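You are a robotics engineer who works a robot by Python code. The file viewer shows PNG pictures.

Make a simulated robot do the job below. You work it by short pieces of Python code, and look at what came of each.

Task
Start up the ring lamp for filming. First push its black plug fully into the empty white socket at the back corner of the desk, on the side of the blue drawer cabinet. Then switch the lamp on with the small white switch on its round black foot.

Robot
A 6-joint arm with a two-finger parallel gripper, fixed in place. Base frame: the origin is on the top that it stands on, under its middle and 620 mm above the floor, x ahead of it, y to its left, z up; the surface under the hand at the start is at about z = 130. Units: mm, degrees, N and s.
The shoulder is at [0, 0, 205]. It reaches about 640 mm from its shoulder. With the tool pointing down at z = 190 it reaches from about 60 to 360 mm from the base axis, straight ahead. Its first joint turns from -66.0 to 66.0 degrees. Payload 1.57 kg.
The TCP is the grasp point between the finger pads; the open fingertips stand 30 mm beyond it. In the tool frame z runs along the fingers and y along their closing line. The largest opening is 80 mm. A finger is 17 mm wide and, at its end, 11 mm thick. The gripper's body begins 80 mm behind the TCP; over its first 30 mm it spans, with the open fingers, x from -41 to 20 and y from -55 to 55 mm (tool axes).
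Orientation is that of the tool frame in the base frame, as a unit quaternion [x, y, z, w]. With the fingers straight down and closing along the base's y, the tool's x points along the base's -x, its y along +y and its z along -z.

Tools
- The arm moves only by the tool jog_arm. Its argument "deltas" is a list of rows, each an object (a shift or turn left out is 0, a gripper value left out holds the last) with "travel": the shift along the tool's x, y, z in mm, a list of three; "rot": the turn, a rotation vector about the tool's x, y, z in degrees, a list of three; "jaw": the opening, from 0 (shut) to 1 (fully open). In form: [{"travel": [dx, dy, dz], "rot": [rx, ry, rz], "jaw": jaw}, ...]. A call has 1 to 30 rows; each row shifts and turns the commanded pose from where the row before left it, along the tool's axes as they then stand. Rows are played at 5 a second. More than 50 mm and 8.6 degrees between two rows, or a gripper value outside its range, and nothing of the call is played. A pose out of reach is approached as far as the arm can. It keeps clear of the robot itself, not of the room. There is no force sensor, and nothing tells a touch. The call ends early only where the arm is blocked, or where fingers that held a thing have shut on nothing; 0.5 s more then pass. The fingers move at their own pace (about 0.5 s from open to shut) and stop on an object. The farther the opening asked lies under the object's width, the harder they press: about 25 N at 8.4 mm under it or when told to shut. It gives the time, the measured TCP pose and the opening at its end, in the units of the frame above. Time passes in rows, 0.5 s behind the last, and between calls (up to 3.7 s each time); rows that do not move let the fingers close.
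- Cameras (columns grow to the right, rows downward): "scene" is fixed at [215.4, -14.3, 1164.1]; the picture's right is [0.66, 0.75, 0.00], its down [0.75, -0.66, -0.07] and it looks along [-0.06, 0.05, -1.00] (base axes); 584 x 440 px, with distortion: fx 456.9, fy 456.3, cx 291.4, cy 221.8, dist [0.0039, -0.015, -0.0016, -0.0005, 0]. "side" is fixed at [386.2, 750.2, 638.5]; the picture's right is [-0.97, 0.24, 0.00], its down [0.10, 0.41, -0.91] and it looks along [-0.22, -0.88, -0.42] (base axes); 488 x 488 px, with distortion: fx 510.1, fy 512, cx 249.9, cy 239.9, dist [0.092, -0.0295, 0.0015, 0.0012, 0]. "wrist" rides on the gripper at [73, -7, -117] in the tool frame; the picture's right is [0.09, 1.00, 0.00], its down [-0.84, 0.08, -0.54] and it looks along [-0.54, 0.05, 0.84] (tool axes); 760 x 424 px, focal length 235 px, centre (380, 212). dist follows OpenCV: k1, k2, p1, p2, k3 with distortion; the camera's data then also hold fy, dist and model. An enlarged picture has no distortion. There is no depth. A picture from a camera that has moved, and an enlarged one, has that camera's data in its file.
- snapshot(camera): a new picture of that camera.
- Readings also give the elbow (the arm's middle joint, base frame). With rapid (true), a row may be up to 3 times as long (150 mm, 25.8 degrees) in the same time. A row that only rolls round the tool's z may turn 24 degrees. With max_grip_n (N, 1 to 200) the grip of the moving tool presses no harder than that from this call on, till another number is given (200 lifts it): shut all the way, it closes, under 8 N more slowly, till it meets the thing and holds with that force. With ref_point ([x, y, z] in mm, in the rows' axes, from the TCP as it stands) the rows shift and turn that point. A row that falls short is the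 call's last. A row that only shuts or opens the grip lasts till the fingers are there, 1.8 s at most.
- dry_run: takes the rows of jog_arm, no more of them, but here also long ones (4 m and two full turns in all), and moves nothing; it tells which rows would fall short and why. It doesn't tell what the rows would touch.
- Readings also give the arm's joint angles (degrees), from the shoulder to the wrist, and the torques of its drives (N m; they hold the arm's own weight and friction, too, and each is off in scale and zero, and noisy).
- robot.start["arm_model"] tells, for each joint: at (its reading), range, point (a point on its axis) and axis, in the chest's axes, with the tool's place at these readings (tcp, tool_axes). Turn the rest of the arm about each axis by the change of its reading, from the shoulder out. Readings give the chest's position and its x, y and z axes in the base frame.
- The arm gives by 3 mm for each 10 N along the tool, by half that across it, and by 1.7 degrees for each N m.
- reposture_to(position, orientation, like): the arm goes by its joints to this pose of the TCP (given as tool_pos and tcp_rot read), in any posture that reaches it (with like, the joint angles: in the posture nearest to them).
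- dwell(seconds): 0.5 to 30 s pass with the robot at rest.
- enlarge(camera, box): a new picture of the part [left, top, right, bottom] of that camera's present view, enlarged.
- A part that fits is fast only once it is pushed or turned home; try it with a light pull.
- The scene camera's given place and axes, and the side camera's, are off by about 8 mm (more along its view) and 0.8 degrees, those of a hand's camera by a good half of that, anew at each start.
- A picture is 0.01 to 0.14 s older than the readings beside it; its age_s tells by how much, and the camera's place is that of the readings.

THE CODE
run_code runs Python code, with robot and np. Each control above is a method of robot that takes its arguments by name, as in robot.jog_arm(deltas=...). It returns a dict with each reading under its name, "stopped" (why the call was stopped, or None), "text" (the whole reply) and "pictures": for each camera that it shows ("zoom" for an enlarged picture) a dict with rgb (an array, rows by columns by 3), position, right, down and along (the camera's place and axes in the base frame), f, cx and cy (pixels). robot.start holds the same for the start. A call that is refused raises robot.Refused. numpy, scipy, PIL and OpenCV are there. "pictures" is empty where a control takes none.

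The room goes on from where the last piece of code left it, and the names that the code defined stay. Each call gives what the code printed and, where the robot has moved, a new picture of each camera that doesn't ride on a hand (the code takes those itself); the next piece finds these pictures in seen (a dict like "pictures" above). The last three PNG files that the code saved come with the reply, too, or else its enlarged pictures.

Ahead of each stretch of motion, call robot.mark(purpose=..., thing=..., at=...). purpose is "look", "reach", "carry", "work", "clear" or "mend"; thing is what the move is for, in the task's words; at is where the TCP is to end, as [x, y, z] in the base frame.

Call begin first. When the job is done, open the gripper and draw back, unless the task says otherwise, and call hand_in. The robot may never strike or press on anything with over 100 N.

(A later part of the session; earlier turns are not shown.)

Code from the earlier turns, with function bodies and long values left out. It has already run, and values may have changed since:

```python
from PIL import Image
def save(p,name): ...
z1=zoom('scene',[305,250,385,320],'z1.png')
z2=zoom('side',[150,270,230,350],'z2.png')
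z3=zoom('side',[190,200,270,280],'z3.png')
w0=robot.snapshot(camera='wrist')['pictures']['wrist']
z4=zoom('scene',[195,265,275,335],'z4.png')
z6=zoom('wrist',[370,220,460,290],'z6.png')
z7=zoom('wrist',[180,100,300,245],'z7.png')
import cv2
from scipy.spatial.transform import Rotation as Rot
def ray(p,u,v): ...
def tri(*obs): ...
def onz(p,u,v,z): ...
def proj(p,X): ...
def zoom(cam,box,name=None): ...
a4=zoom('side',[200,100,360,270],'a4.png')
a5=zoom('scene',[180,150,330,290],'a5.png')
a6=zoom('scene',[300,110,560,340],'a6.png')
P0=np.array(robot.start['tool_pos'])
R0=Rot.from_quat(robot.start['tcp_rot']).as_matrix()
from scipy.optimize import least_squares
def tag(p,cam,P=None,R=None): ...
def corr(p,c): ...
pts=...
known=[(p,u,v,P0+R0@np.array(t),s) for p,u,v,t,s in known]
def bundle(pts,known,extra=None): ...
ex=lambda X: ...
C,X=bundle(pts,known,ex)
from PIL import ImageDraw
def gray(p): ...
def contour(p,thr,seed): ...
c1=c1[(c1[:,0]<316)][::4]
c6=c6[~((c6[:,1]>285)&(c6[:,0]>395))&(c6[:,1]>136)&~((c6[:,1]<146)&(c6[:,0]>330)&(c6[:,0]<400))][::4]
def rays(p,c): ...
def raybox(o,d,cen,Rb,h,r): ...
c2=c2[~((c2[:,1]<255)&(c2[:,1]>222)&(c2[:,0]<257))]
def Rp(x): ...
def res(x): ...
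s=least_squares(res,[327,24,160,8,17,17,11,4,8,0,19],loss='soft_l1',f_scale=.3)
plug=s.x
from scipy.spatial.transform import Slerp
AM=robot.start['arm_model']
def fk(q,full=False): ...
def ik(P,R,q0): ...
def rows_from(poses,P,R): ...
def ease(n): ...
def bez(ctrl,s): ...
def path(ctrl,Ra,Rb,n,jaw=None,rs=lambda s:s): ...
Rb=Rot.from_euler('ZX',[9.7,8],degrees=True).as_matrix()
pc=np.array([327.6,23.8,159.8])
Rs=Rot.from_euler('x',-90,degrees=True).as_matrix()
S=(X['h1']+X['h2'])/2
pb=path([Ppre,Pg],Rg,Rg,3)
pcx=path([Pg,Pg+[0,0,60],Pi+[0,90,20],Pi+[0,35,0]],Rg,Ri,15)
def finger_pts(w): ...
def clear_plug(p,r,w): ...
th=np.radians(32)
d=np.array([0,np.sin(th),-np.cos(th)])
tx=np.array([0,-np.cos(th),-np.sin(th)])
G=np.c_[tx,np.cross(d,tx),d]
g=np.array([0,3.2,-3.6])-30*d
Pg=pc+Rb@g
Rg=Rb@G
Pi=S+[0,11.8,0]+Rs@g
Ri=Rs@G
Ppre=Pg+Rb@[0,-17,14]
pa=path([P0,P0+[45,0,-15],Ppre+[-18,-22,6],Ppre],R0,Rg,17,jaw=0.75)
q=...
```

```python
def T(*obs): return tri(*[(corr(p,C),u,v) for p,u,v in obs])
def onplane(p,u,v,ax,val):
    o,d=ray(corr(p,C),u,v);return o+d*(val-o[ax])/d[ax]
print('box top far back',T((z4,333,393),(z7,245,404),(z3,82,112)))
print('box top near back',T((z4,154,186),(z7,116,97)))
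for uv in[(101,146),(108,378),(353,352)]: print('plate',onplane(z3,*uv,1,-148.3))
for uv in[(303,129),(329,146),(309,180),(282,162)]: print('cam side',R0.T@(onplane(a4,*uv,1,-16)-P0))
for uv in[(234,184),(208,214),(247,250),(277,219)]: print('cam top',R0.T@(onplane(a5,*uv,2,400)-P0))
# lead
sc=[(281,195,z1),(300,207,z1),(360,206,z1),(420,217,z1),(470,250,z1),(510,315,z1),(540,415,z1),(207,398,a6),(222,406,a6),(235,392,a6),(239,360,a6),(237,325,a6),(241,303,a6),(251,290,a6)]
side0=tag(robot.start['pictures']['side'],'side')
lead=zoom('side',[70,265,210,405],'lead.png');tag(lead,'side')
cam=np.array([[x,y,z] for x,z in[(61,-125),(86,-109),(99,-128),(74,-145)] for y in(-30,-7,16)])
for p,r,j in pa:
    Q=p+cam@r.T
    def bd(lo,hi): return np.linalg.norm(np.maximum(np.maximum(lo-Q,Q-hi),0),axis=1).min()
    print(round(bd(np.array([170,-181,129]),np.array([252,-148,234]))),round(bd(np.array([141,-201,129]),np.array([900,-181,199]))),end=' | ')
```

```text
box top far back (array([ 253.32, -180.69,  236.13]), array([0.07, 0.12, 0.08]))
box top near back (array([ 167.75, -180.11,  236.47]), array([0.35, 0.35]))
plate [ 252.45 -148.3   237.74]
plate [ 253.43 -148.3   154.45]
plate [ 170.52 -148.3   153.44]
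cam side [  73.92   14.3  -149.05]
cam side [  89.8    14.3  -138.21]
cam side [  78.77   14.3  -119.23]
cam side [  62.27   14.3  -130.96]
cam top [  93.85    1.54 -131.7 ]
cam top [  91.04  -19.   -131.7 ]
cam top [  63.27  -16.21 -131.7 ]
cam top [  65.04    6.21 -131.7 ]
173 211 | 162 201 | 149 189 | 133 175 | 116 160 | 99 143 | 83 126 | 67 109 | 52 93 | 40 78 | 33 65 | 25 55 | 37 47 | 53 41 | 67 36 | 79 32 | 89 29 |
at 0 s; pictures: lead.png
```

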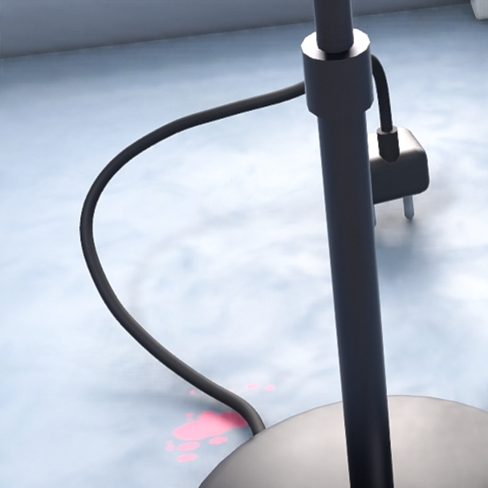

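```python
cmdP,cmdR=P0.copy(),R0.copy()
def go(poses,**kw):
    global cmdP,cmdR,last,curP,curR
    r=robot.jog_arm(deltas=rows_from(poses,cmdP,cmdR),**kw)
    cmdP,cmdR=poses[-1][0].copy(),poses[-1][1].copy()
    last=r;curP=np.array(r['tool_pos']);curR=Rot.from_quat(r['tcp_rot']).as_matrix()
    print(r['text']);print('stopped',r['stopped'],'| err',curP-cmdP,np.degrees(Rot.from_matrix(curR@cmdR.T).as_rotvec()))
    return r
def shot(cam,box=None,name=None):
    p=zoom(cam,box) if box is not None else robot.snapshot(camera=cam)['pictures'][cam]
    if name: save(p,name)
    return tag(p,cam,curP,curR)
robot.mark(purpose='reach',thing='black plug',at=Ppre.tolist())
go(pa)
w1=shot('wrist',None,'w1.png')
uv=proj(corr(w1,C),pc);print(uv)
w1z=shot('wrist',[uv[0]-95,uv[1]-58,uv[0]+95,uv[1]+48],'w1z.png')
s1=shot('side',[140,265,220,345],'s1.png')
```

```text
time: 4.0
tool_pos: [333.3, -9.5, 191.2]
tcp_rot: [0.719, -0.605, -0.26, -0.221]
grip_width: 60.0
joint angles: [17.4, 51.7, 0.0, 29.3, 38.7, 114.1, -105.8]
joint torques: [0.22, -5.03, 0.26, -2.48, 0.28, 0.23, -0.02]
elbow: [182.5, -60.2, 327.2]
joints allow a turn about the tool's z of: [270.0, -60.0]
chest position: [-0.1, 0.4, 204.8]
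chest axes: [[1.0, 0.0, 0.0], [0.0, 1.0, 0.0], [0.0, 0.0, 1.0]]
stopped None | err [-0.1   0.6   0.04] [-0.05 -0.19  0.08]
[381.32 180.21]
at 4 s; pictures: scene, side, w1.png, w1z.png, s1.png
```

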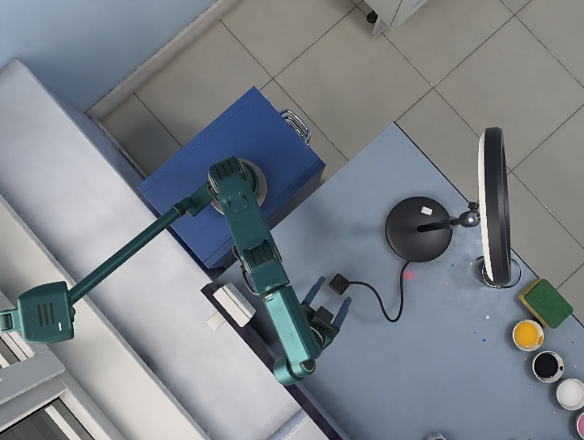

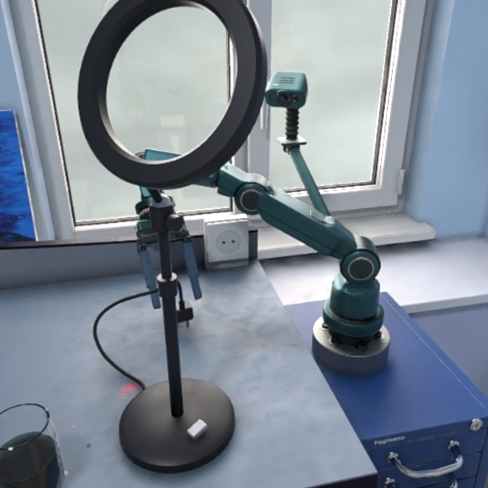

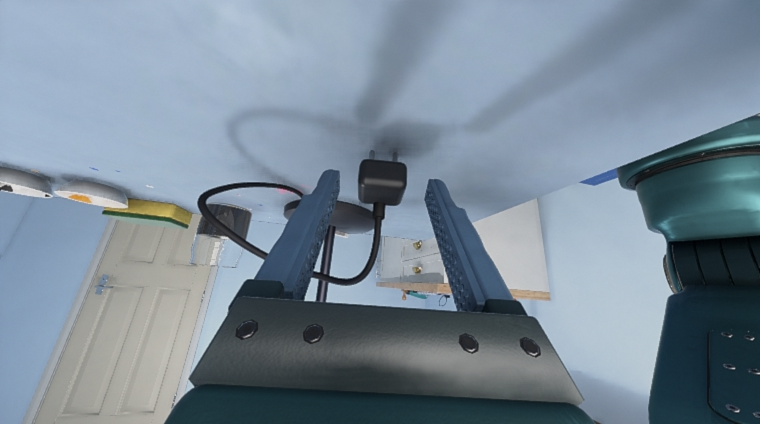

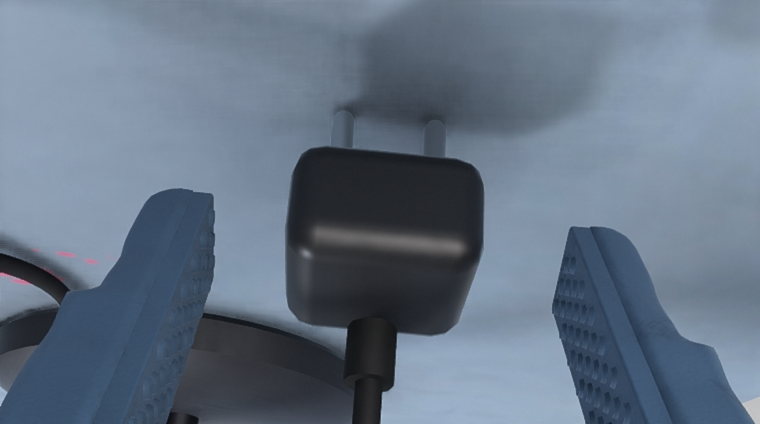

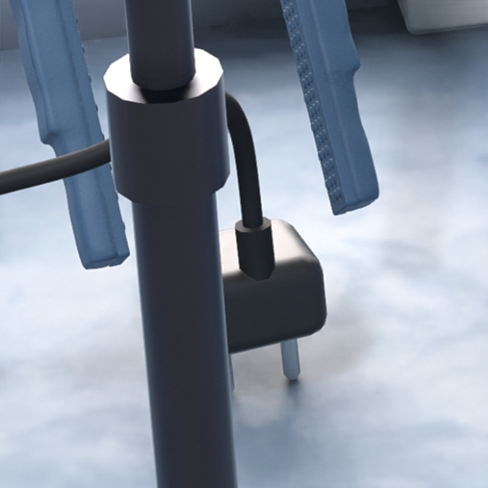

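```python
tag(s1,'side')
def box_outline(p,cen,Rb,h,r):
    dirs=np.random.RandomState(0).randn(4000,3);dirs/=np.linalg.norm(dirs,axis=1)[:,None]
    Q=np.sign(dirs)*(h-r)+r*dirs
    return cv2.convexHull(proj(p,cen+Q@Rb.T).astype(np.float32))[:,0]
def draw_plug(p,cen,Rb,h,r,L,name):
    im=Image.fromarray(p['rgb']).copy();dd=ImageDraw.Draw(im);q=corr(p,C)
    o=box_outline(q,cen,Rb,h,r);dd.line([tuple(a) for a in o]+[tuple(o[0])],fill='yellow')
    for sx in(-1,1):
        a=proj(q,cen+Rb@[9.5*sx,0,-h[2]]);b=proj(q,cen+Rb@[9.5*sx,0,-h[2]-L]);dd.line([*a,*b],fill='lime')
    im.save(name)
cw=np.array([(316,147),(365,151),(400,154),(455,159),(474,166),(483,182),(484,210),(483,245),(475,275),(461,317),(450,330),(435,334),(410,333),(330,326),(308,323),(294,314),(287,298),(286,265),(286,230),(289,195),(294,167),(303,153)],float)
pts['pin'].append((w1z,435,121,3))
pts['pin2']=[(w1z,344,111,3),(z2,167,362,4)]
pts['rel'].append((w1z,369,381,3))
for u,v,t in[(213,194,(8.5,-30,30)),(214,275,(-8.5,-30,30)),(571,227,(8.5,30,30)),(553,306,(-8.5,30,30))]: known.append((w1z,u,v,curP+curR@np.array(t),3))
for u,v,t in[(335,214,(-8.5,30,30)),(129,258,(-8.5,-30,30))]:
    print(proj(corr(s1,C),curP+curR@np.array(t)),proj(corr(s1,C),curP+curR@(np.array(t)*[-1,1,1])))
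ex=lambda X:[(X['dfc'][2]-X['dbc'][2])/.7,(X['pin'][2]-X['dbc'][2])/1,(X['pin2'][2]-X['dbc'][2])/1,(X['h1'][2]-X['h2'][2])/.2,(X['r1'][2]-X['r2'][2])/.3]
C,X=bundle(pts,known,ex)
def res(x):
    Rb=Rp(x)
    r=[raybox(*rays(corr(p,C),c),x[:3],Rb,x[4:7],x[7])*w for p,c,w in((z1,c1[(c1[:,1]>222)],1),(z6,c6,.5),(z2,c2,1),(w1z,cw,2))]
    r.append((x[:3]+Rb@[-9.5,0,-x[6]-x[10]]-X['pin'])*2)
    r.append((x[:3]+Rb@[9.5,0,-x[6]-x[10]]-X['pin2'])*1)
    return np.concatenate(r)
s=least_squares(res,plug,loss='soft_l1',f_scale=.3);print(s.x,np.std(s.fun));plug=s.x
draw_plug(w1z,plug[:3],Rp(plug),plug[4:7],plug[7],plug[10],'f0.png')
draw_plug(z1,plug[:3],Rp(plug),plug[4:7],plug[7],plug[10],'f1.png')
draw_plug(s1,plug[:3],Rp(plug),plug[4:7],plug[7],plug[10],'f2.png')
```

```text
[342.41 205.66] [329.6  215.94]
[130.75 253.31] [121.43 262.98]
[[ -2.06  -1.97 -11.37   0.17  -0.01  -0.06]
 [ -0.81  -2.95   2.15   0.73  -0.29   0.33]
 [  0.37  -2.52   0.37   0.25  -0.43  -0.28]]
cost 71.97298298396798 49
h1 [ 200.63 -148.46  193.61] [0.51 0.68 0.68] [[-0.5, -0.3], [-0.1, 0.2], [0.1, 0.5]]
h2 [ 219.5  -148.46  193.61] [0.52 0.68 0.68] [[0.2, -0.1], [0.2, 0.3], [-0.4, 0.3]]
pin [317.38  26.92 130.17] [0.5  0.74 0.69] [[-0.5, -1.4], [3.4, 0.2], [0.7, -2.7]]
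rel [325.71  32.77 185.7 ] [0.49 0.73 0.59] [[0.1, 0.4], [2.0, 1.9], [-0.4, 3.0], [2.2, -1.4]]
dfc [138.69 364.74 130.13] [1.43 1.55 0.9 ] [[-1.0, -0.3], [0.3, 0.2], [0.0, 1.7]]
dbc [ 141.15 -181.72  130.16] [0.72 0.94 0.8 ] [[-0.6, -0.2], [1.5, -0.3]]
r1 [ 141.02 -201.58  197.85] [0.66 1.04 0.98] [[-0.4, -0.3], [1.7, 0.2]]
r2 [ 140.91 -181.56  197.92] [0.61 0.93 0.99] [[0.4, 0.1], [-1.4, 0.2]]
sw [336.91 274.44 158.41] [1.13 1.42 1.19] [[1.0, -0.9], [0.8, 0.5], [-0.2, -2.4]]
pin2 [335.88  30.22 130.47] [0.6  1.29 0.81] [[0.5, -0.2], [-0.9, 1.1]]
[327.27  23.96 160.68  10.75  17.34  17.47  12.32   6.03   8.79  -0.47  18.45] 0.45872982745274254
at 4 s; pictures: f0.png, f1.png, f2.png
```

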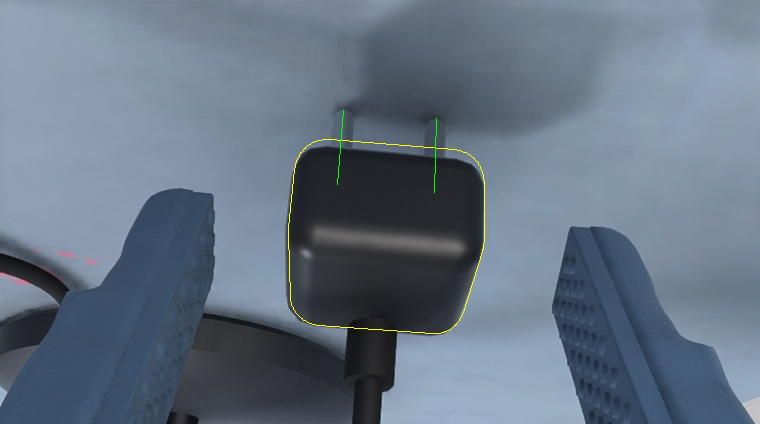

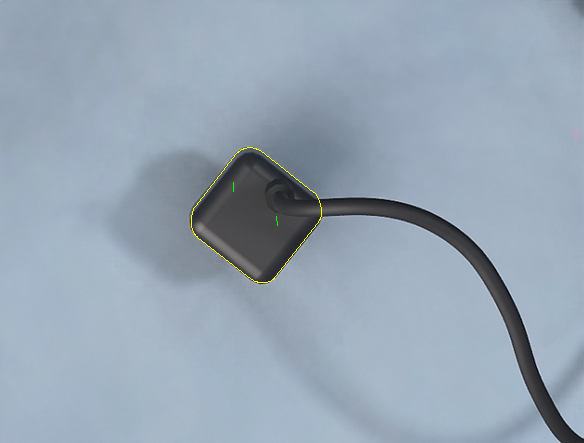

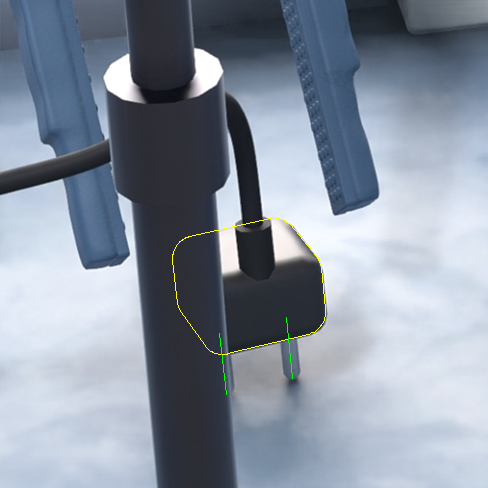

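```python
Rb=Rot.from_euler('ZX',[10,8],degrees=True).as_matrix();pc=np.array([327.4,23.8,160.9])
Pg=pc+Rb@g;Rg=Rb@G
robot.mark(purpose='reach',thing='black plug',at=Pg.tolist())
pp=path([cmdP,Pg],cmdR,Rg,3)
pp=[(p,r,j) for (p,r,_),j in zip(pp,(0.68,0.6,0.55))]
go(pp+[(Pg,Rg,0.55),(Pg,Rg,0.0)])
w2=shot('wrist',None)
w2z=shot('wrist',[310,150,453,230],'w2z.png')
s2=shot('side',[140,265,220,345],'s2.png')
t2=shot('scene',[300,250,375,323],'t2.png')
```

```text
time: 5.5
tool_pos: [329.6, 8.5, 180.7]
tcp_rot: [0.72, -0.604, -0.261, -0.221]
grip_width: 35.0
joint angles: [14.9, 46.7, 0.0, 42.7, 37.5, 105.9, -109.2]
joint torques: [-0.21, -5.28, 0.28, -2.42, 0.14, 0.24, 0.02]
elbow: [172.0, -44.8, 344.7]
joints allow a turn about the tool's z of: [280.0, -60.0]
chest position: [-0.1, 0.4, 204.8]
chest axes: [[1.0, 0.0, 0.0], [0.0, 1.0, 0.0], [0.0, 0.0, 1.0]]
stopped None | err [-0.51  0.08 -0.06] [ 0.02 -0.17 -0.05]
at 6 s; pictures: scene, side, w2z.png, s2.png, t2.png
```

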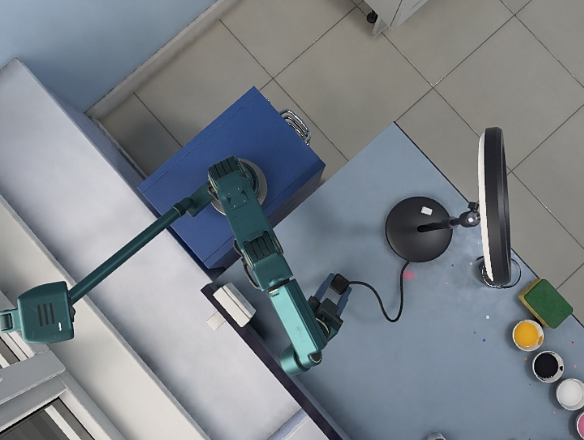

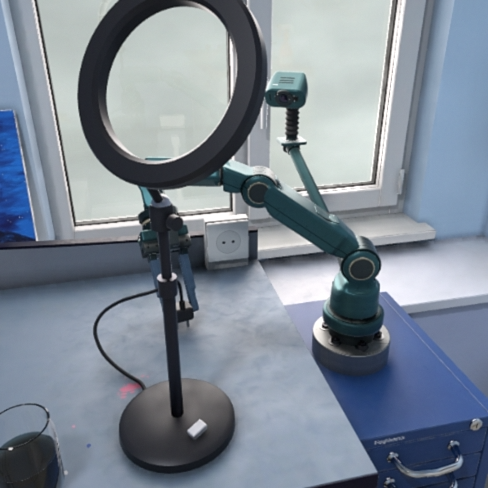

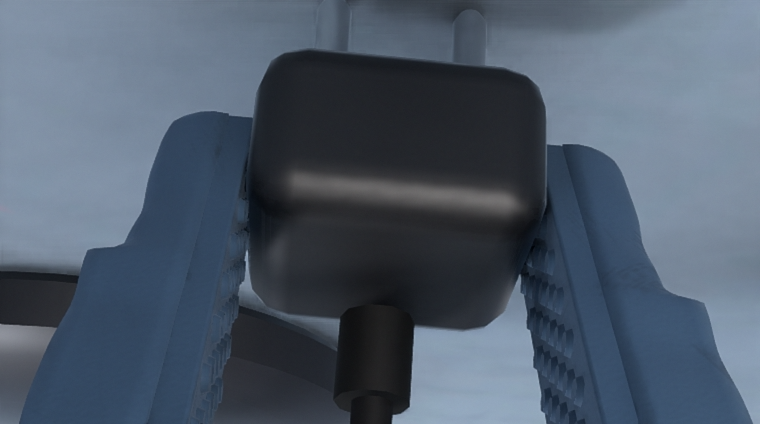

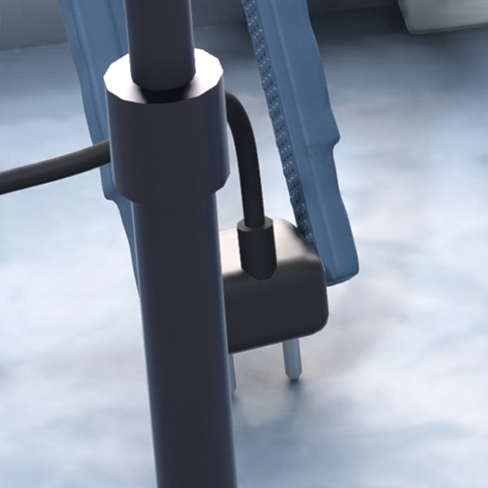

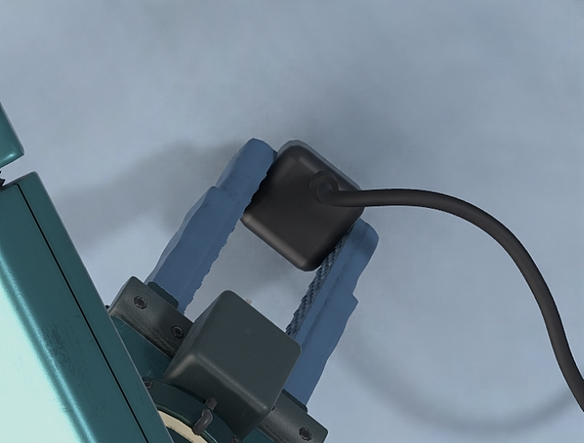

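```python
WB=[310,125,471,215]
w2y=shot('wrist',WB)
S=(X['h1']+X['h2'])/2
Pi=S+[0,11.8,0]+Rs@g;Ri=Rs@G
Pq=Pi+[0,31,0]
pcx=path([cmdP,cmdP+[0,0,55],Pq+[0,50,12],Pq],cmdR,Ri,15,rs=lambda s:(s-0.04)/0.96)
print(max(np.linalg.norm(r['rot']) for r in rows_from(pcx,cmdP,cmdR)))
tipT=[G.T@(np.array([sx*9.5,0,-31])-g) for sx in(-1,1)]
print([round(min((p+r@t)[2] for t in tipT),1) for p,r,_ in pcx])
dr=robot.dry_run(deltas=rows_from(pcx,cmdP,cmdR))['text'];print(dr)
if 'every row' in dr:
    robot.mark(purpose='carry',thing='black plug',at=Pq.tolist())
    go(pcx)
    w3=shot('wrist',[300,105,479,205],'w3.png')
    s3=shot('side',[190,205,270,285],'s3.png')
    t3=shot('scene',[205,260,290,333],'t3.png')
```

```text
8.771834673274078
[np.float64(136.3), np.float64(141.5), np.float64(147.1), np.float64(152.6), np.float64(157.9), np.float64(162.7), np.float64(167.2), np.float64(171.3), np.float64(175.1), np.float64(178.7), np.float64(182.2), np.float64(185.6), np.float64(188.6), np.float64(191.4), np.float64(193.6)]
every row is in reach
Traceback (most recent call last):
  File "code17", line 14, in <module>
    go(pcx)
    ~~^^^^^
  File "code14", line 5, in go
    r=robot.jog_arm(deltas=rows_from(poses,cmdP,cmdR),**kw)
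Refused: row 7 steps farther than a row can; nothing moved
at 6 s; pictures: scene, side, 039_zoom.png
```

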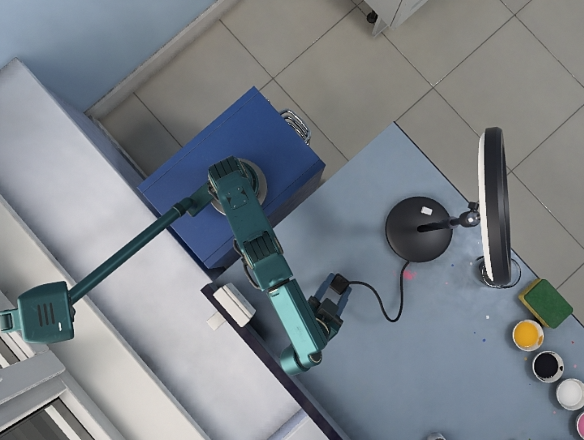

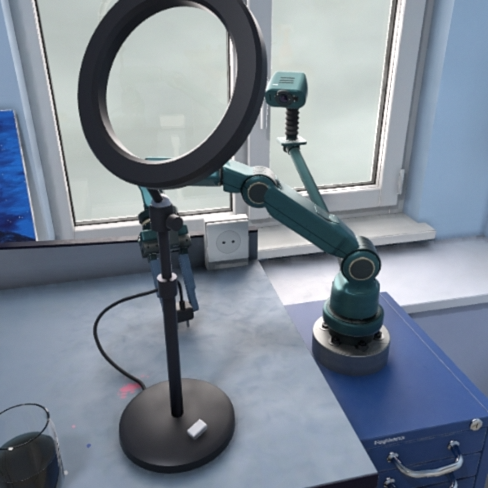

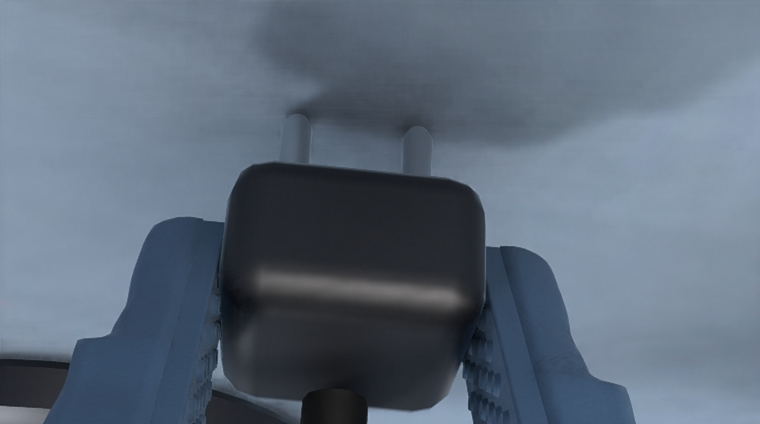

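```python
pcx=path([cmdP,cmdP+[0,0,55],Pq+[0,50,12],Pq],cmdR,Ri,17,rs=lambda s:(s-0.04)/0.96)
robot.mark(purpose='carry',thing='black plug',at=Pq.tolist())
go(pcx)
w3=shot('wrist',WB,'w3.png')
s3=shot('side',[190,205,270,285],'s3.png')
t3=shot('scene',[205,260,290,333],'t3.png')
```

```text
time: 9.4
tool_pos: [209.6, -81.7, 206.6]
tcp_rot: [0.62, -0.618, 0.341, 0.342]
grip_width: 35.0
joint angles: [-32.4, 9.2, 0.0, 127.6, -46.0, 85.4, -35.6]
joint torques: [-0.21, -2.42, 0.29, -1.3, -0.79, 1.01, 0.03]
elbow: [47.7, 33.5, 426.3]
joints allow a turn about the tool's z of: [200.0, -130.0]
chest position: [-0.1, 0.4, 204.8]
chest axes: [[1.0, 0.0, 0.0], [0.0, 1.0, 0.0], [0.0, 0.0, 1.0]]
stopped None | err [-0.47  2.12  0.29] [0.23 0.15 0.1 ]
at 9 s; pictures: scene, side, w3.png, s3.png, t3.png
```

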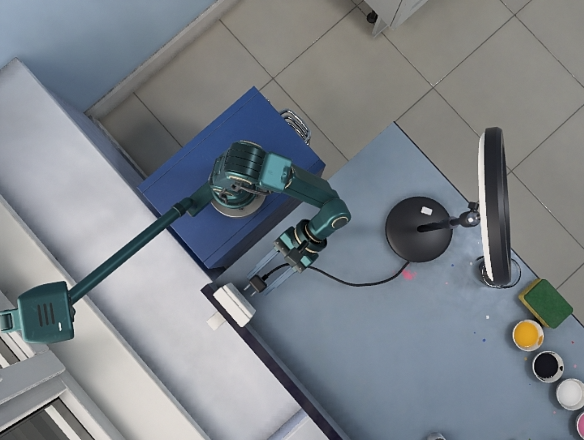

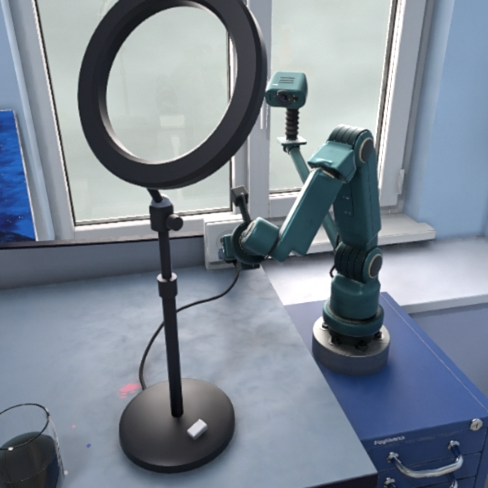

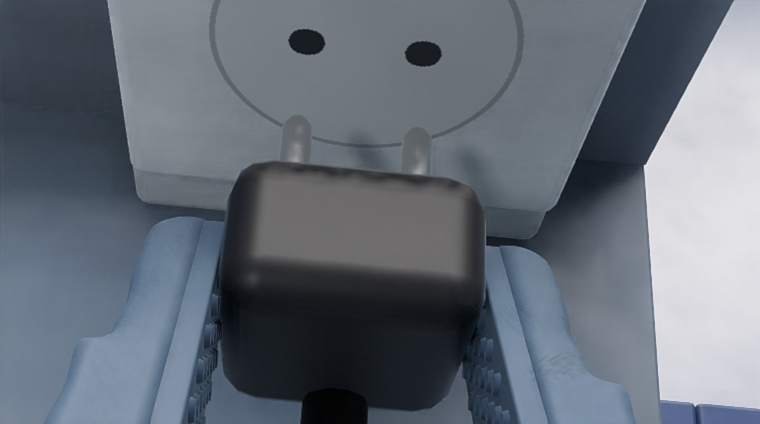

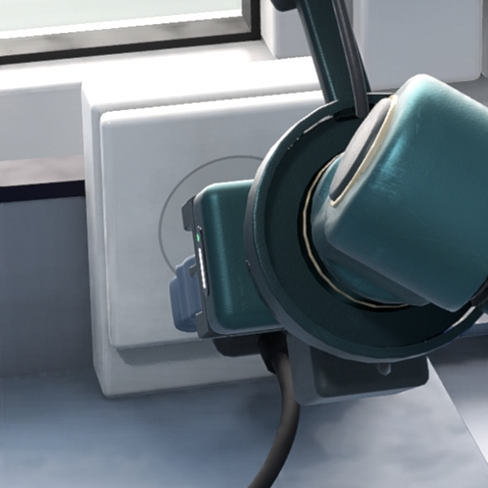

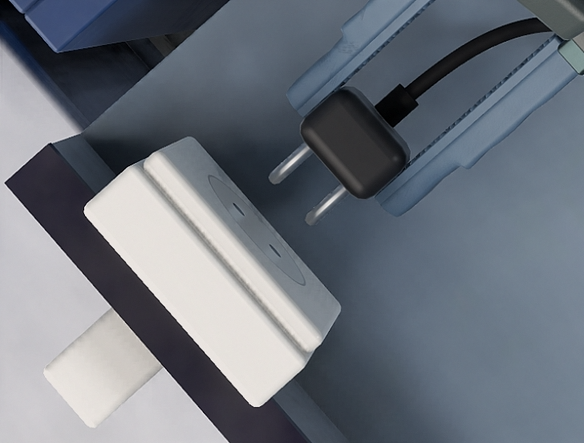

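```python
w3b=shot('wrist',[325,115,451,185],'w3b.png')
t3b=shot('scene',[210,255,283,328])
def crop(p,box,k,name):
    im=Image.fromarray(p['rgb']).crop(box);im=im.resize((im.width*k,im.height*k),Image.BICUBIC);im.save(name)
print(proj(corr(t3b,C),S),t3b['f'],w3b['f'])
print(w3b['position'],curP+curR@(R0.T@(w0['position']-P0)))
crop(t3b,(220,110,420,300),4,'t3c.png')
w3f=shot('wrist',None,'w3f.png')
```

```text
[262.87 260.05] 2764.3 1418.5
[215.5 -22.7 330.5] [216.82 -22.05 332.13]
at 9 s; pictures: w3b.png, t3c.png, w3f.png
```

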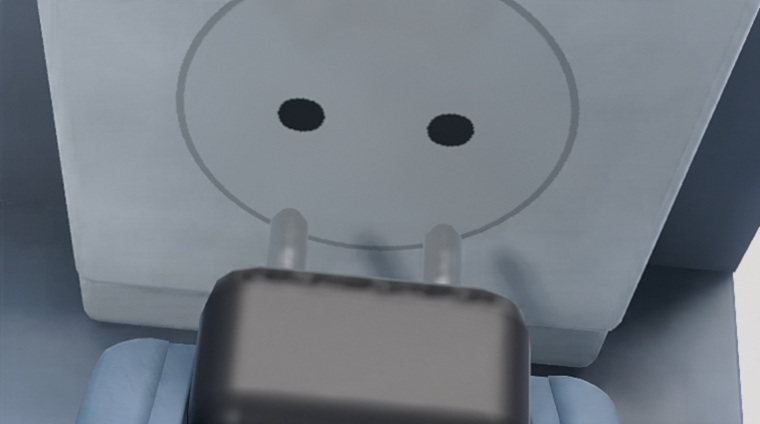

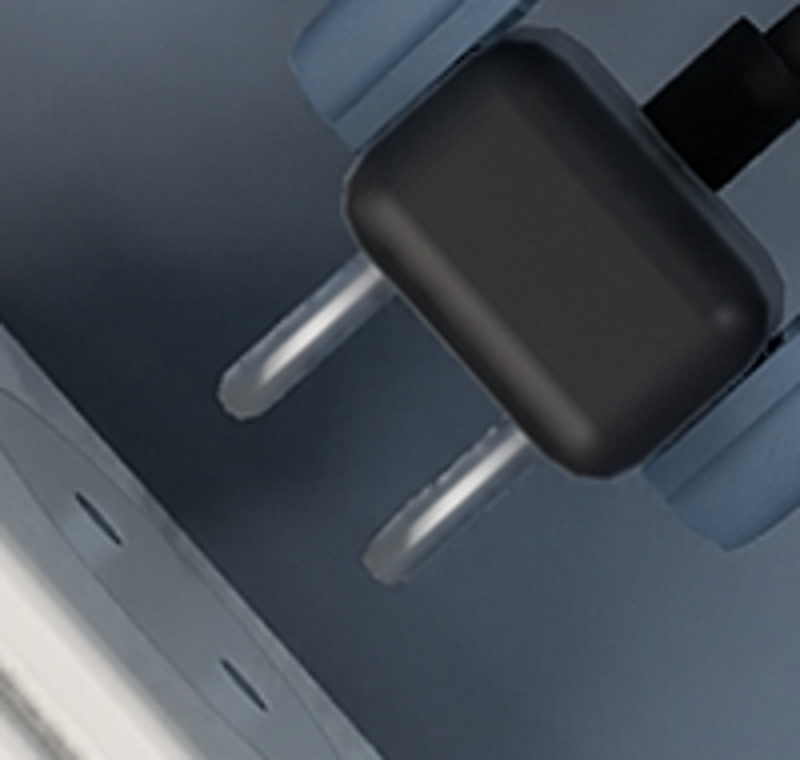

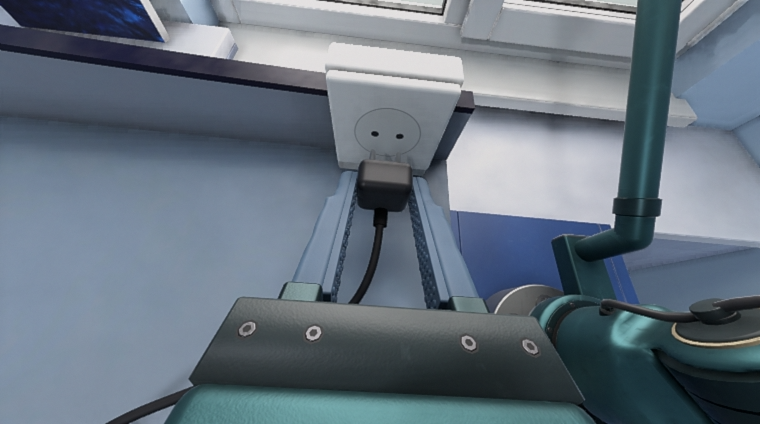

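```python
def blob(p,u,v,rad=32):
    gI=gray(p);yy,xx=np.mgrid[:gI.shape[0],:gI.shape[1]]
    m=(xx-u)**2+(yy-v)**2<rad**2
    bg=np.percentile(gI[m],85);fg=np.percentile(gI[m],2)
    w=np.clip(((bg-gI)/(bg-fg)-.2)/.6,0,1)*m
    return np.array([(w*xx).sum(),(w*yy).sum()])/w.sum()+.5
hn=blob(w3b,450,130);hf=blob(w3b,301,115);print(hn,hf,np.linalg.norm(hn-hf))
cv=lambda u,v:(220+u/4,110+v/4)
sn=blob(t3b,*cv(99.5,519),11);sf=blob(t3b,*cv(243.5,685),11);print(sn,sf,cv(99.5,519),cv(243.5,685))
Hn=T((w3b,*hn),(t3b,*sn));Hf=T((w3b,*hf),(t3b,*sf));print(Hn,Hf)
Tn=T((w3b,443,241.5),(t3b,*cv(246,392)));Tf=T((w3b,288.5,226.5),(t3b,*cv(390,557)));print(Tn,Tf)
print(Tn[0]-Hn[0],Tf[0]-Hf[0])
# pin direction in the scene picture
for a,b in[((246,392),(378,273)),((390,557),(522,438))]:
    print(onplane(t3b,*cv(*b),2,193.6)-onplane(t3b,*cv(*a),2,193.6))
crop(w3b,(250,190,490,300),4,'c.png')
```

```text
[450.65 130.15] [301.36 114.89] 150.06569288597188
[246.57 238.13] [281.51 280.71] (244.875, 239.75) (280.875, 281.25)
(array([ 200.41, -147.18,  197.54]), array([0.38, 0.38])) (array([ 218.97, -147.92,  196.6 ]), array([0.62, 0.62]))
(array([ 200.62, -131.74,  195.65]), array([0.38, 0.38])) (array([ 219.22, -131.85,  195.3 ]), array([0.54, 0.54]))
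[ 0.22 15.45 -1.89] [ 0.25 16.07 -1.3 ]
[-0.1  15.18  0.  ]
[-0.09 15.16  0.  ]
at 9 s; pictures: c.png
```

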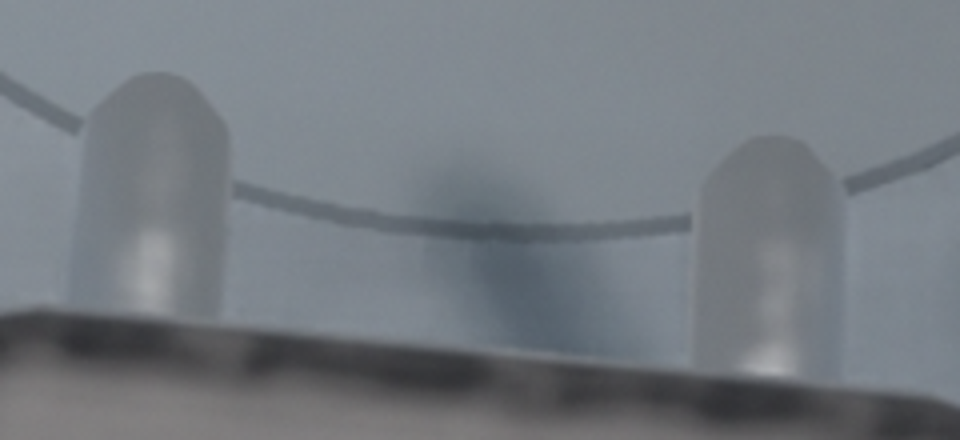

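```python
Hn=T((w3b,*hn),(t3b,*cv(99.5,519)));Hf=T((w3b,*hf),(t3b,*cv(243.5,685)));print(Hn,Hf)
Tn=T((w3b,443,238.75),(t3b,*cv(240,397)));Tf=T((w3b,289.25,223.5),(t3b,*cv(384,562)));print(Tn,Tf)
print(Tn[0]-Hn[0],Tf[0]-Hf[0])
# by spacing
q=corr(w3b,C)
def byspace(a,b,L=19):
    pa_=onplane(w3b,*a,2,194);pb_=onplane(w3b,*b,2,194);k=L/np.linalg.norm(pa_-pb_)
    return q['position']+k*((pa_+pb_)/2-q['position']),pa_-pb_
A=byspace(hn,hf);B=byspace((443,238.75),(289.25,223.5));print(A,B,B[0]-A[0])
# from the pose at the grasp
tipW=(X['pin']+X['pin2'])/2
tt=w2z['R'].T@(tipW-w2z['P']);print('tip in tool',tt,'now',curP+curR@tt,'S',S)
# plug pose in hand from outlines
cw3=np.array([(256,163),(275,161),(360,169),(447,177),(468,186),(481,202),(485,222),(485,280),(482,305),(470,345),(451,393),(434,407),(415,410),(375,408),(295,400),(262,397),(241,390),(226,376),(222,355),(221,300),(222,250),(226,205),(231,187),(241,172)],float)
cs3=np.array([cv(*a) for a in[(342,205),(347,175),(362,148),(420,95),(490,38),(520,27),(555,32),(580,48),(630,100),(720,200),(765,250),(780,285),(778,325),(760,355),(700,410),(640,462),(605,478),(570,472),(545,455),(470,372),(410,305),(352,240)]])
def res(x):
    Rb_=Rot.from_rotvec(np.radians(x[3:6])).as_matrix()@Rs;h=x[6:9]
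    r=[raybox(*rays(corr(p,C),c),x[:3],Rb_,h,x[9])*w for p,c,w in((w3,cw3,2),(t3b,cs3,1))]
    r.append(x[:3]+Rb_@[-9.4,0,-x[10]]-Tn[0]);r.append(x[:3]+Rb_@[9.4,0,-x[10]]-Tf[0])
    return np.concatenate(r)
s=least_squares(res,[210,-103,195,0,0,0,17.5,17.5,12,5,29]);print(s.x,np.std(s.fun),np.sqrt(np.diag(np.linalg.inv(s.jac.T@s.jac)))*np.std(s.fun))
print(w3['position'],w3b['position'])
```

```text
(array([ 200.35, -148.1 ,  196.57]), array([0.46, 0.46])) (array([ 218.97, -148.25,  196.24]), array([0.62, 0.62]))
(array([ 200.59, -132.45,  195.27]), array([0.39, 0.39])) (array([ 219.18, -132.55,  194.99]), array([0.56, 0.56]))
[ 0.24 15.65 -1.29] [ 0.21 15.71 -1.25]
(array([ 208.86, -151.68,  192.6 ]), array([-18.81,  -0.09,   0.  ])) (array([ 209.14, -135.83,  190.95]), array([-18.59,  -0.06,   0.  ])) [ 0.28 15.85 -1.64]
tip in tool [16.85 -0.4  51.63] now [ 210.06 -134.36  193.31] S [ 210.07 -148.46  193.61]
[ 209.57 -103.29  196.81    3.25    0.78    0.25   17.36   16.44   11.36    5.88   29.26] 0.33056723905214214 [0.05 0.11 0.23 0.61 0.31 0.27 0.07 0.24 0.15 0.24 0.26]
[215.5 -22.7 330.5] [215.5 -22.7 330.5]
at 9 s; pictures: none, as the robot has not moved
```

```python
tipC=cmdP+cmdR@tt
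Rn=Rot.from_rotvec(np.radians([-1.8,0,-0.2])).as_matrix()@cmdR
tipN=tipC+[-0.2,-12,1.15]
Pn=tipN-Rn@tt
robot.mark(purpose='carry',thing='black plug',at=Pn.tolist())
go(path([cmdP,Pn],cmdR,Rn,3))
w4=shot('wrist',[325,115,451,185],'w4.png')
t4=shot('scene',[210,255,283,328])
crop(t4,(200,130,400,320),4,'t4c.png')
crop(w4,(250,160,490,290),4,'w4c.png')
```

```text
time: 10.3
tool_pos: [210.1, -93.7, 207.1]
tcp_rot: [-0.613, 0.614, -0.35, -0.353]
grip_width: 35.0
joint angles: [-29.9, 9.6, 0.0, 129.2, -48.5, 84.5, -35.1]
joint torques: [0.9, -2.25, 0.26, -1.2, -0.73, 0.96, -0.04]
elbow: [53.0, 29.3, 421.8]
joints allow a turn about the tool's z of: [200.0, -130.0]
chest position: [-0.1, 0.4, 204.8]
chest axes: [[1.0, 0.0, 0.0], [0.0, 1.0, 0.0], [0.0, 0.0, 1.0]]
stopped None | err [0.05 1.73 1.3 ] [0.18 0.17 0.01]
at 10 s; pictures: scene, side, w4.png, t4c.png, w4c.png
```

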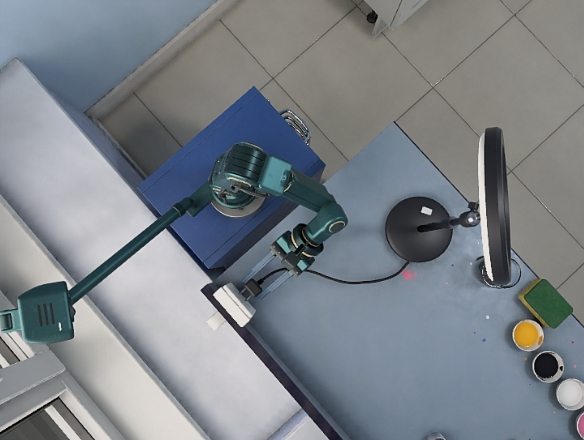

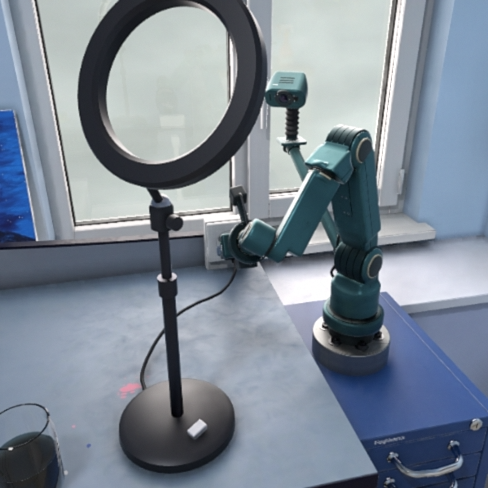

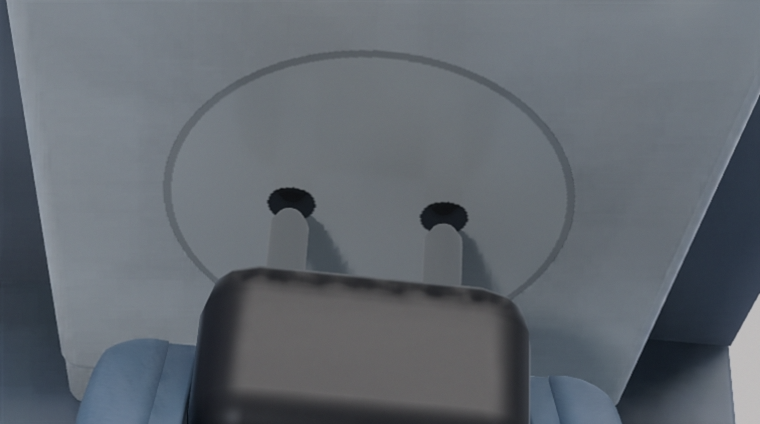

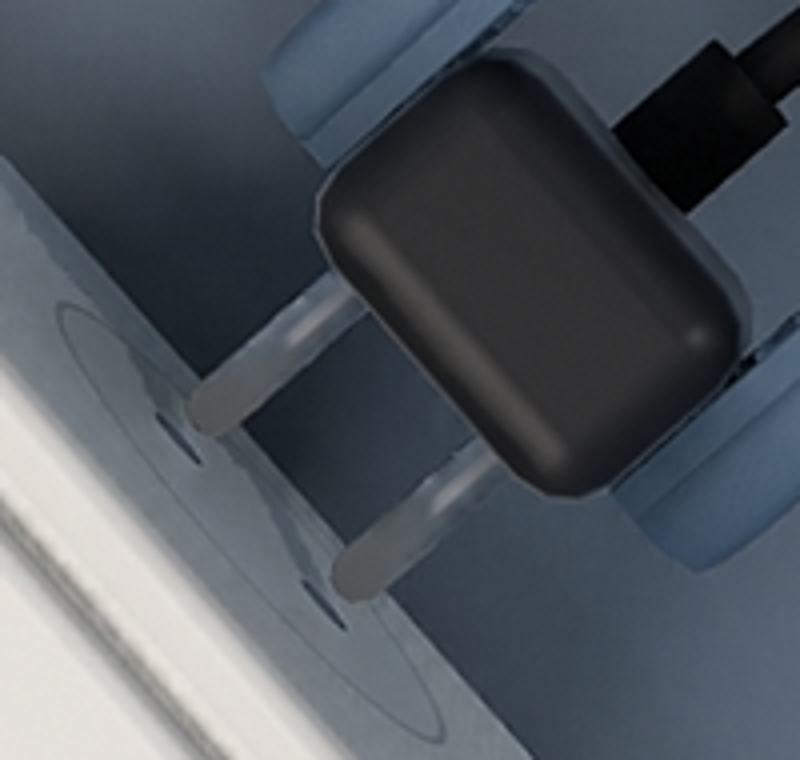

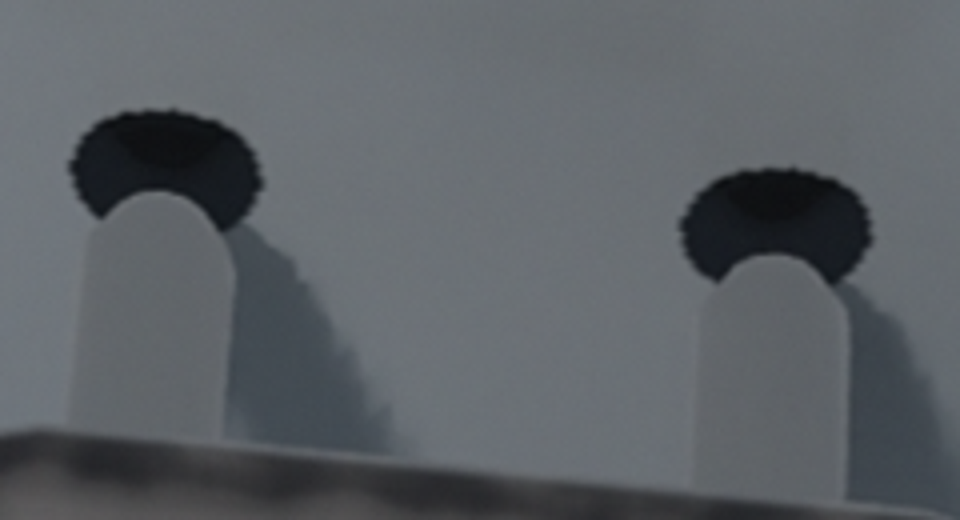

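```python
cv4=lambda u,v:(200+u/4,130+v/4)
cw4=lambda u,v:(250+u/4,160+v/4)
Hn=T((w4,*cw4(776,232)),(t4,*cv4(179.5,439)));Hf=T((w4,*cw4(166,173)),(t4,*cv4(323.5,605)));print(Hn,Hf)
Tn=T((w4,443.25,239),(t4,*cv4(207,415)));Tf=T((w4,289.5,223.75),(t4,*cv4(351,581)));print(Tn,Tf)
print(Tn[0]-Hn[0],Tf[0]-Hf[0])
```

```text
(array([ 200.5 , -148.44,  194.26]), array([0.27, 0.27])) (array([ 219.26, -148.55,  194.1 ]), array([0.34, 0.34]))
(array([ 200.52, -145.36,  194.04]), array([0.28, 0.28])) (array([ 219.3 , -145.46,  193.96]), array([0.34, 0.34]))
[ 0.02  3.08 -0.22] [ 0.04  3.09 -0.13]
at 10 s; pictures: none, as the robot has not moved
```

```python
free=last
Pin0=cmdP.copy()
Pn=Pin0+[0,-23,0.1]
robot.mark(purpose='work',thing='black plug',at=Pn.tolist())
go([(Pin0+(Pn-Pin0)*s,cmdR,None) for s in (0.13,0.3,0.5,0.7,0.87,1)])
w5=shot('wrist',WB,'w5.png')
t5=shot('scene',[210,255,283,328])
crop(t5,(180,140,380,330),4,'t5c.png')
```

```text
time: 11.8
tool_pos: [210.7, -109.5, 207.0]
tcp_rot: [-0.615, 0.617, -0.346, -0.349]
grip_width: 35.0
joint angles: [-25.4, 7.7, 0.0, 131.0, -51.1, 81.8, -37.1]
joint torques: [6.24, -2.7, 0.32, 0.32, -1.87, 2.43, -0.07]
elbow: [46.7, 24.4, 427.3]
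joints allow a turn about the tool's z of: [200.0, -130.0]
chest position: [-0.1, 0.4, 204.8]
chest axes: [[1.0, 0.0, 0.0], [0.0, 1.0, -0.0001], [0.0, 0.0001, 1.0]]
stopped None | err [0.65 8.93 1.1 ] [ 0.94  0.13 -0.06]
at 12 s; pictures: scene, side, w5.png, t5c.png
```

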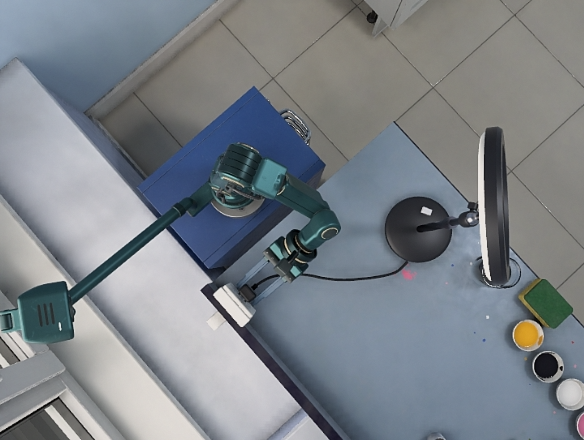

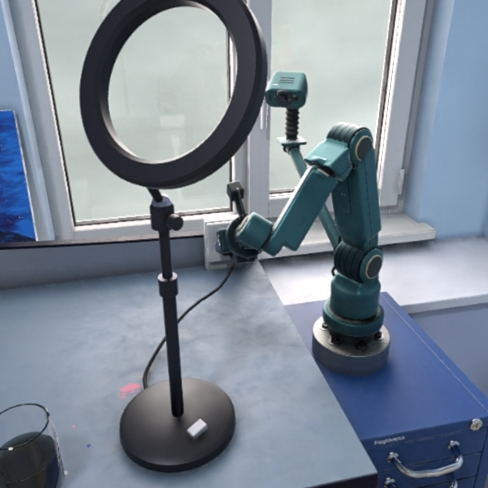

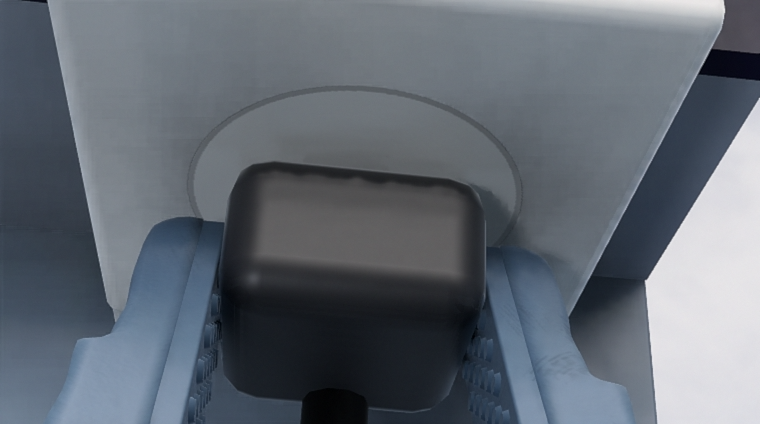

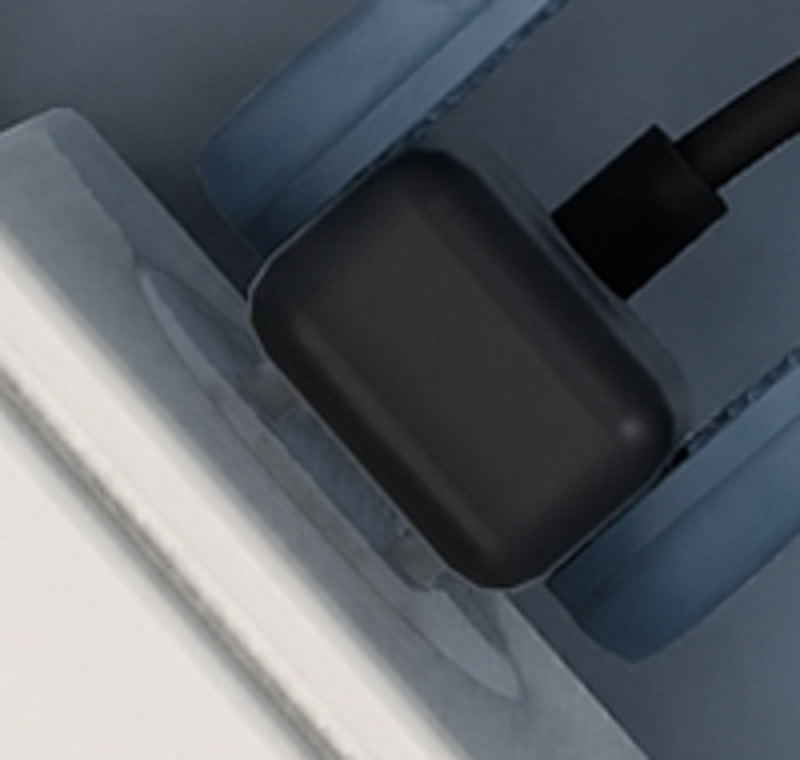

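```python
Pa=cmdP.copy();Pn=Pa+[0,-7.5,0]
robot.mark(purpose='work',thing='black plug',at=Pn.tolist())
go([(Pa+(Pn-Pa)*s,cmdR,None) for s in (0.35,0.7,1)])
w6=shot('wrist',WB,'w6.png')
t6=shot('scene',[210,255,283,328])
crop(t6,(180,140,380,330),4,'t6c.png')
```

```text
time: 12.6
tool_pos: [209.7, -114.8, 206.6]
tcp_rot: [0.617, -0.616, 0.346, 0.348]
grip_width: 35.5
joint angles: [-24.3, 7.0, 0.0, 131.7, -52.0, 80.9, -37.7]
joint torques: [8.09, -2.18, 0.29, 1.13, -1.89, 2.41, -0.02]
elbow: [46.0, 19.7, 427.7]
joints allow a turn about the tool's z of: [200.0, -130.0]
chest position: [-0.1, 0.4, 204.8]
chest axes: [[1.0, 0.0, 0.0], [0.0, 1.0, -0.0001], [0.0, 0.0001, 1.0]]
stopped None | err [-0.35 11.13  0.7 ] [1.05 0.18 0.19]
at 13 s; pictures: scene, side, w6.png, t6c.png
```

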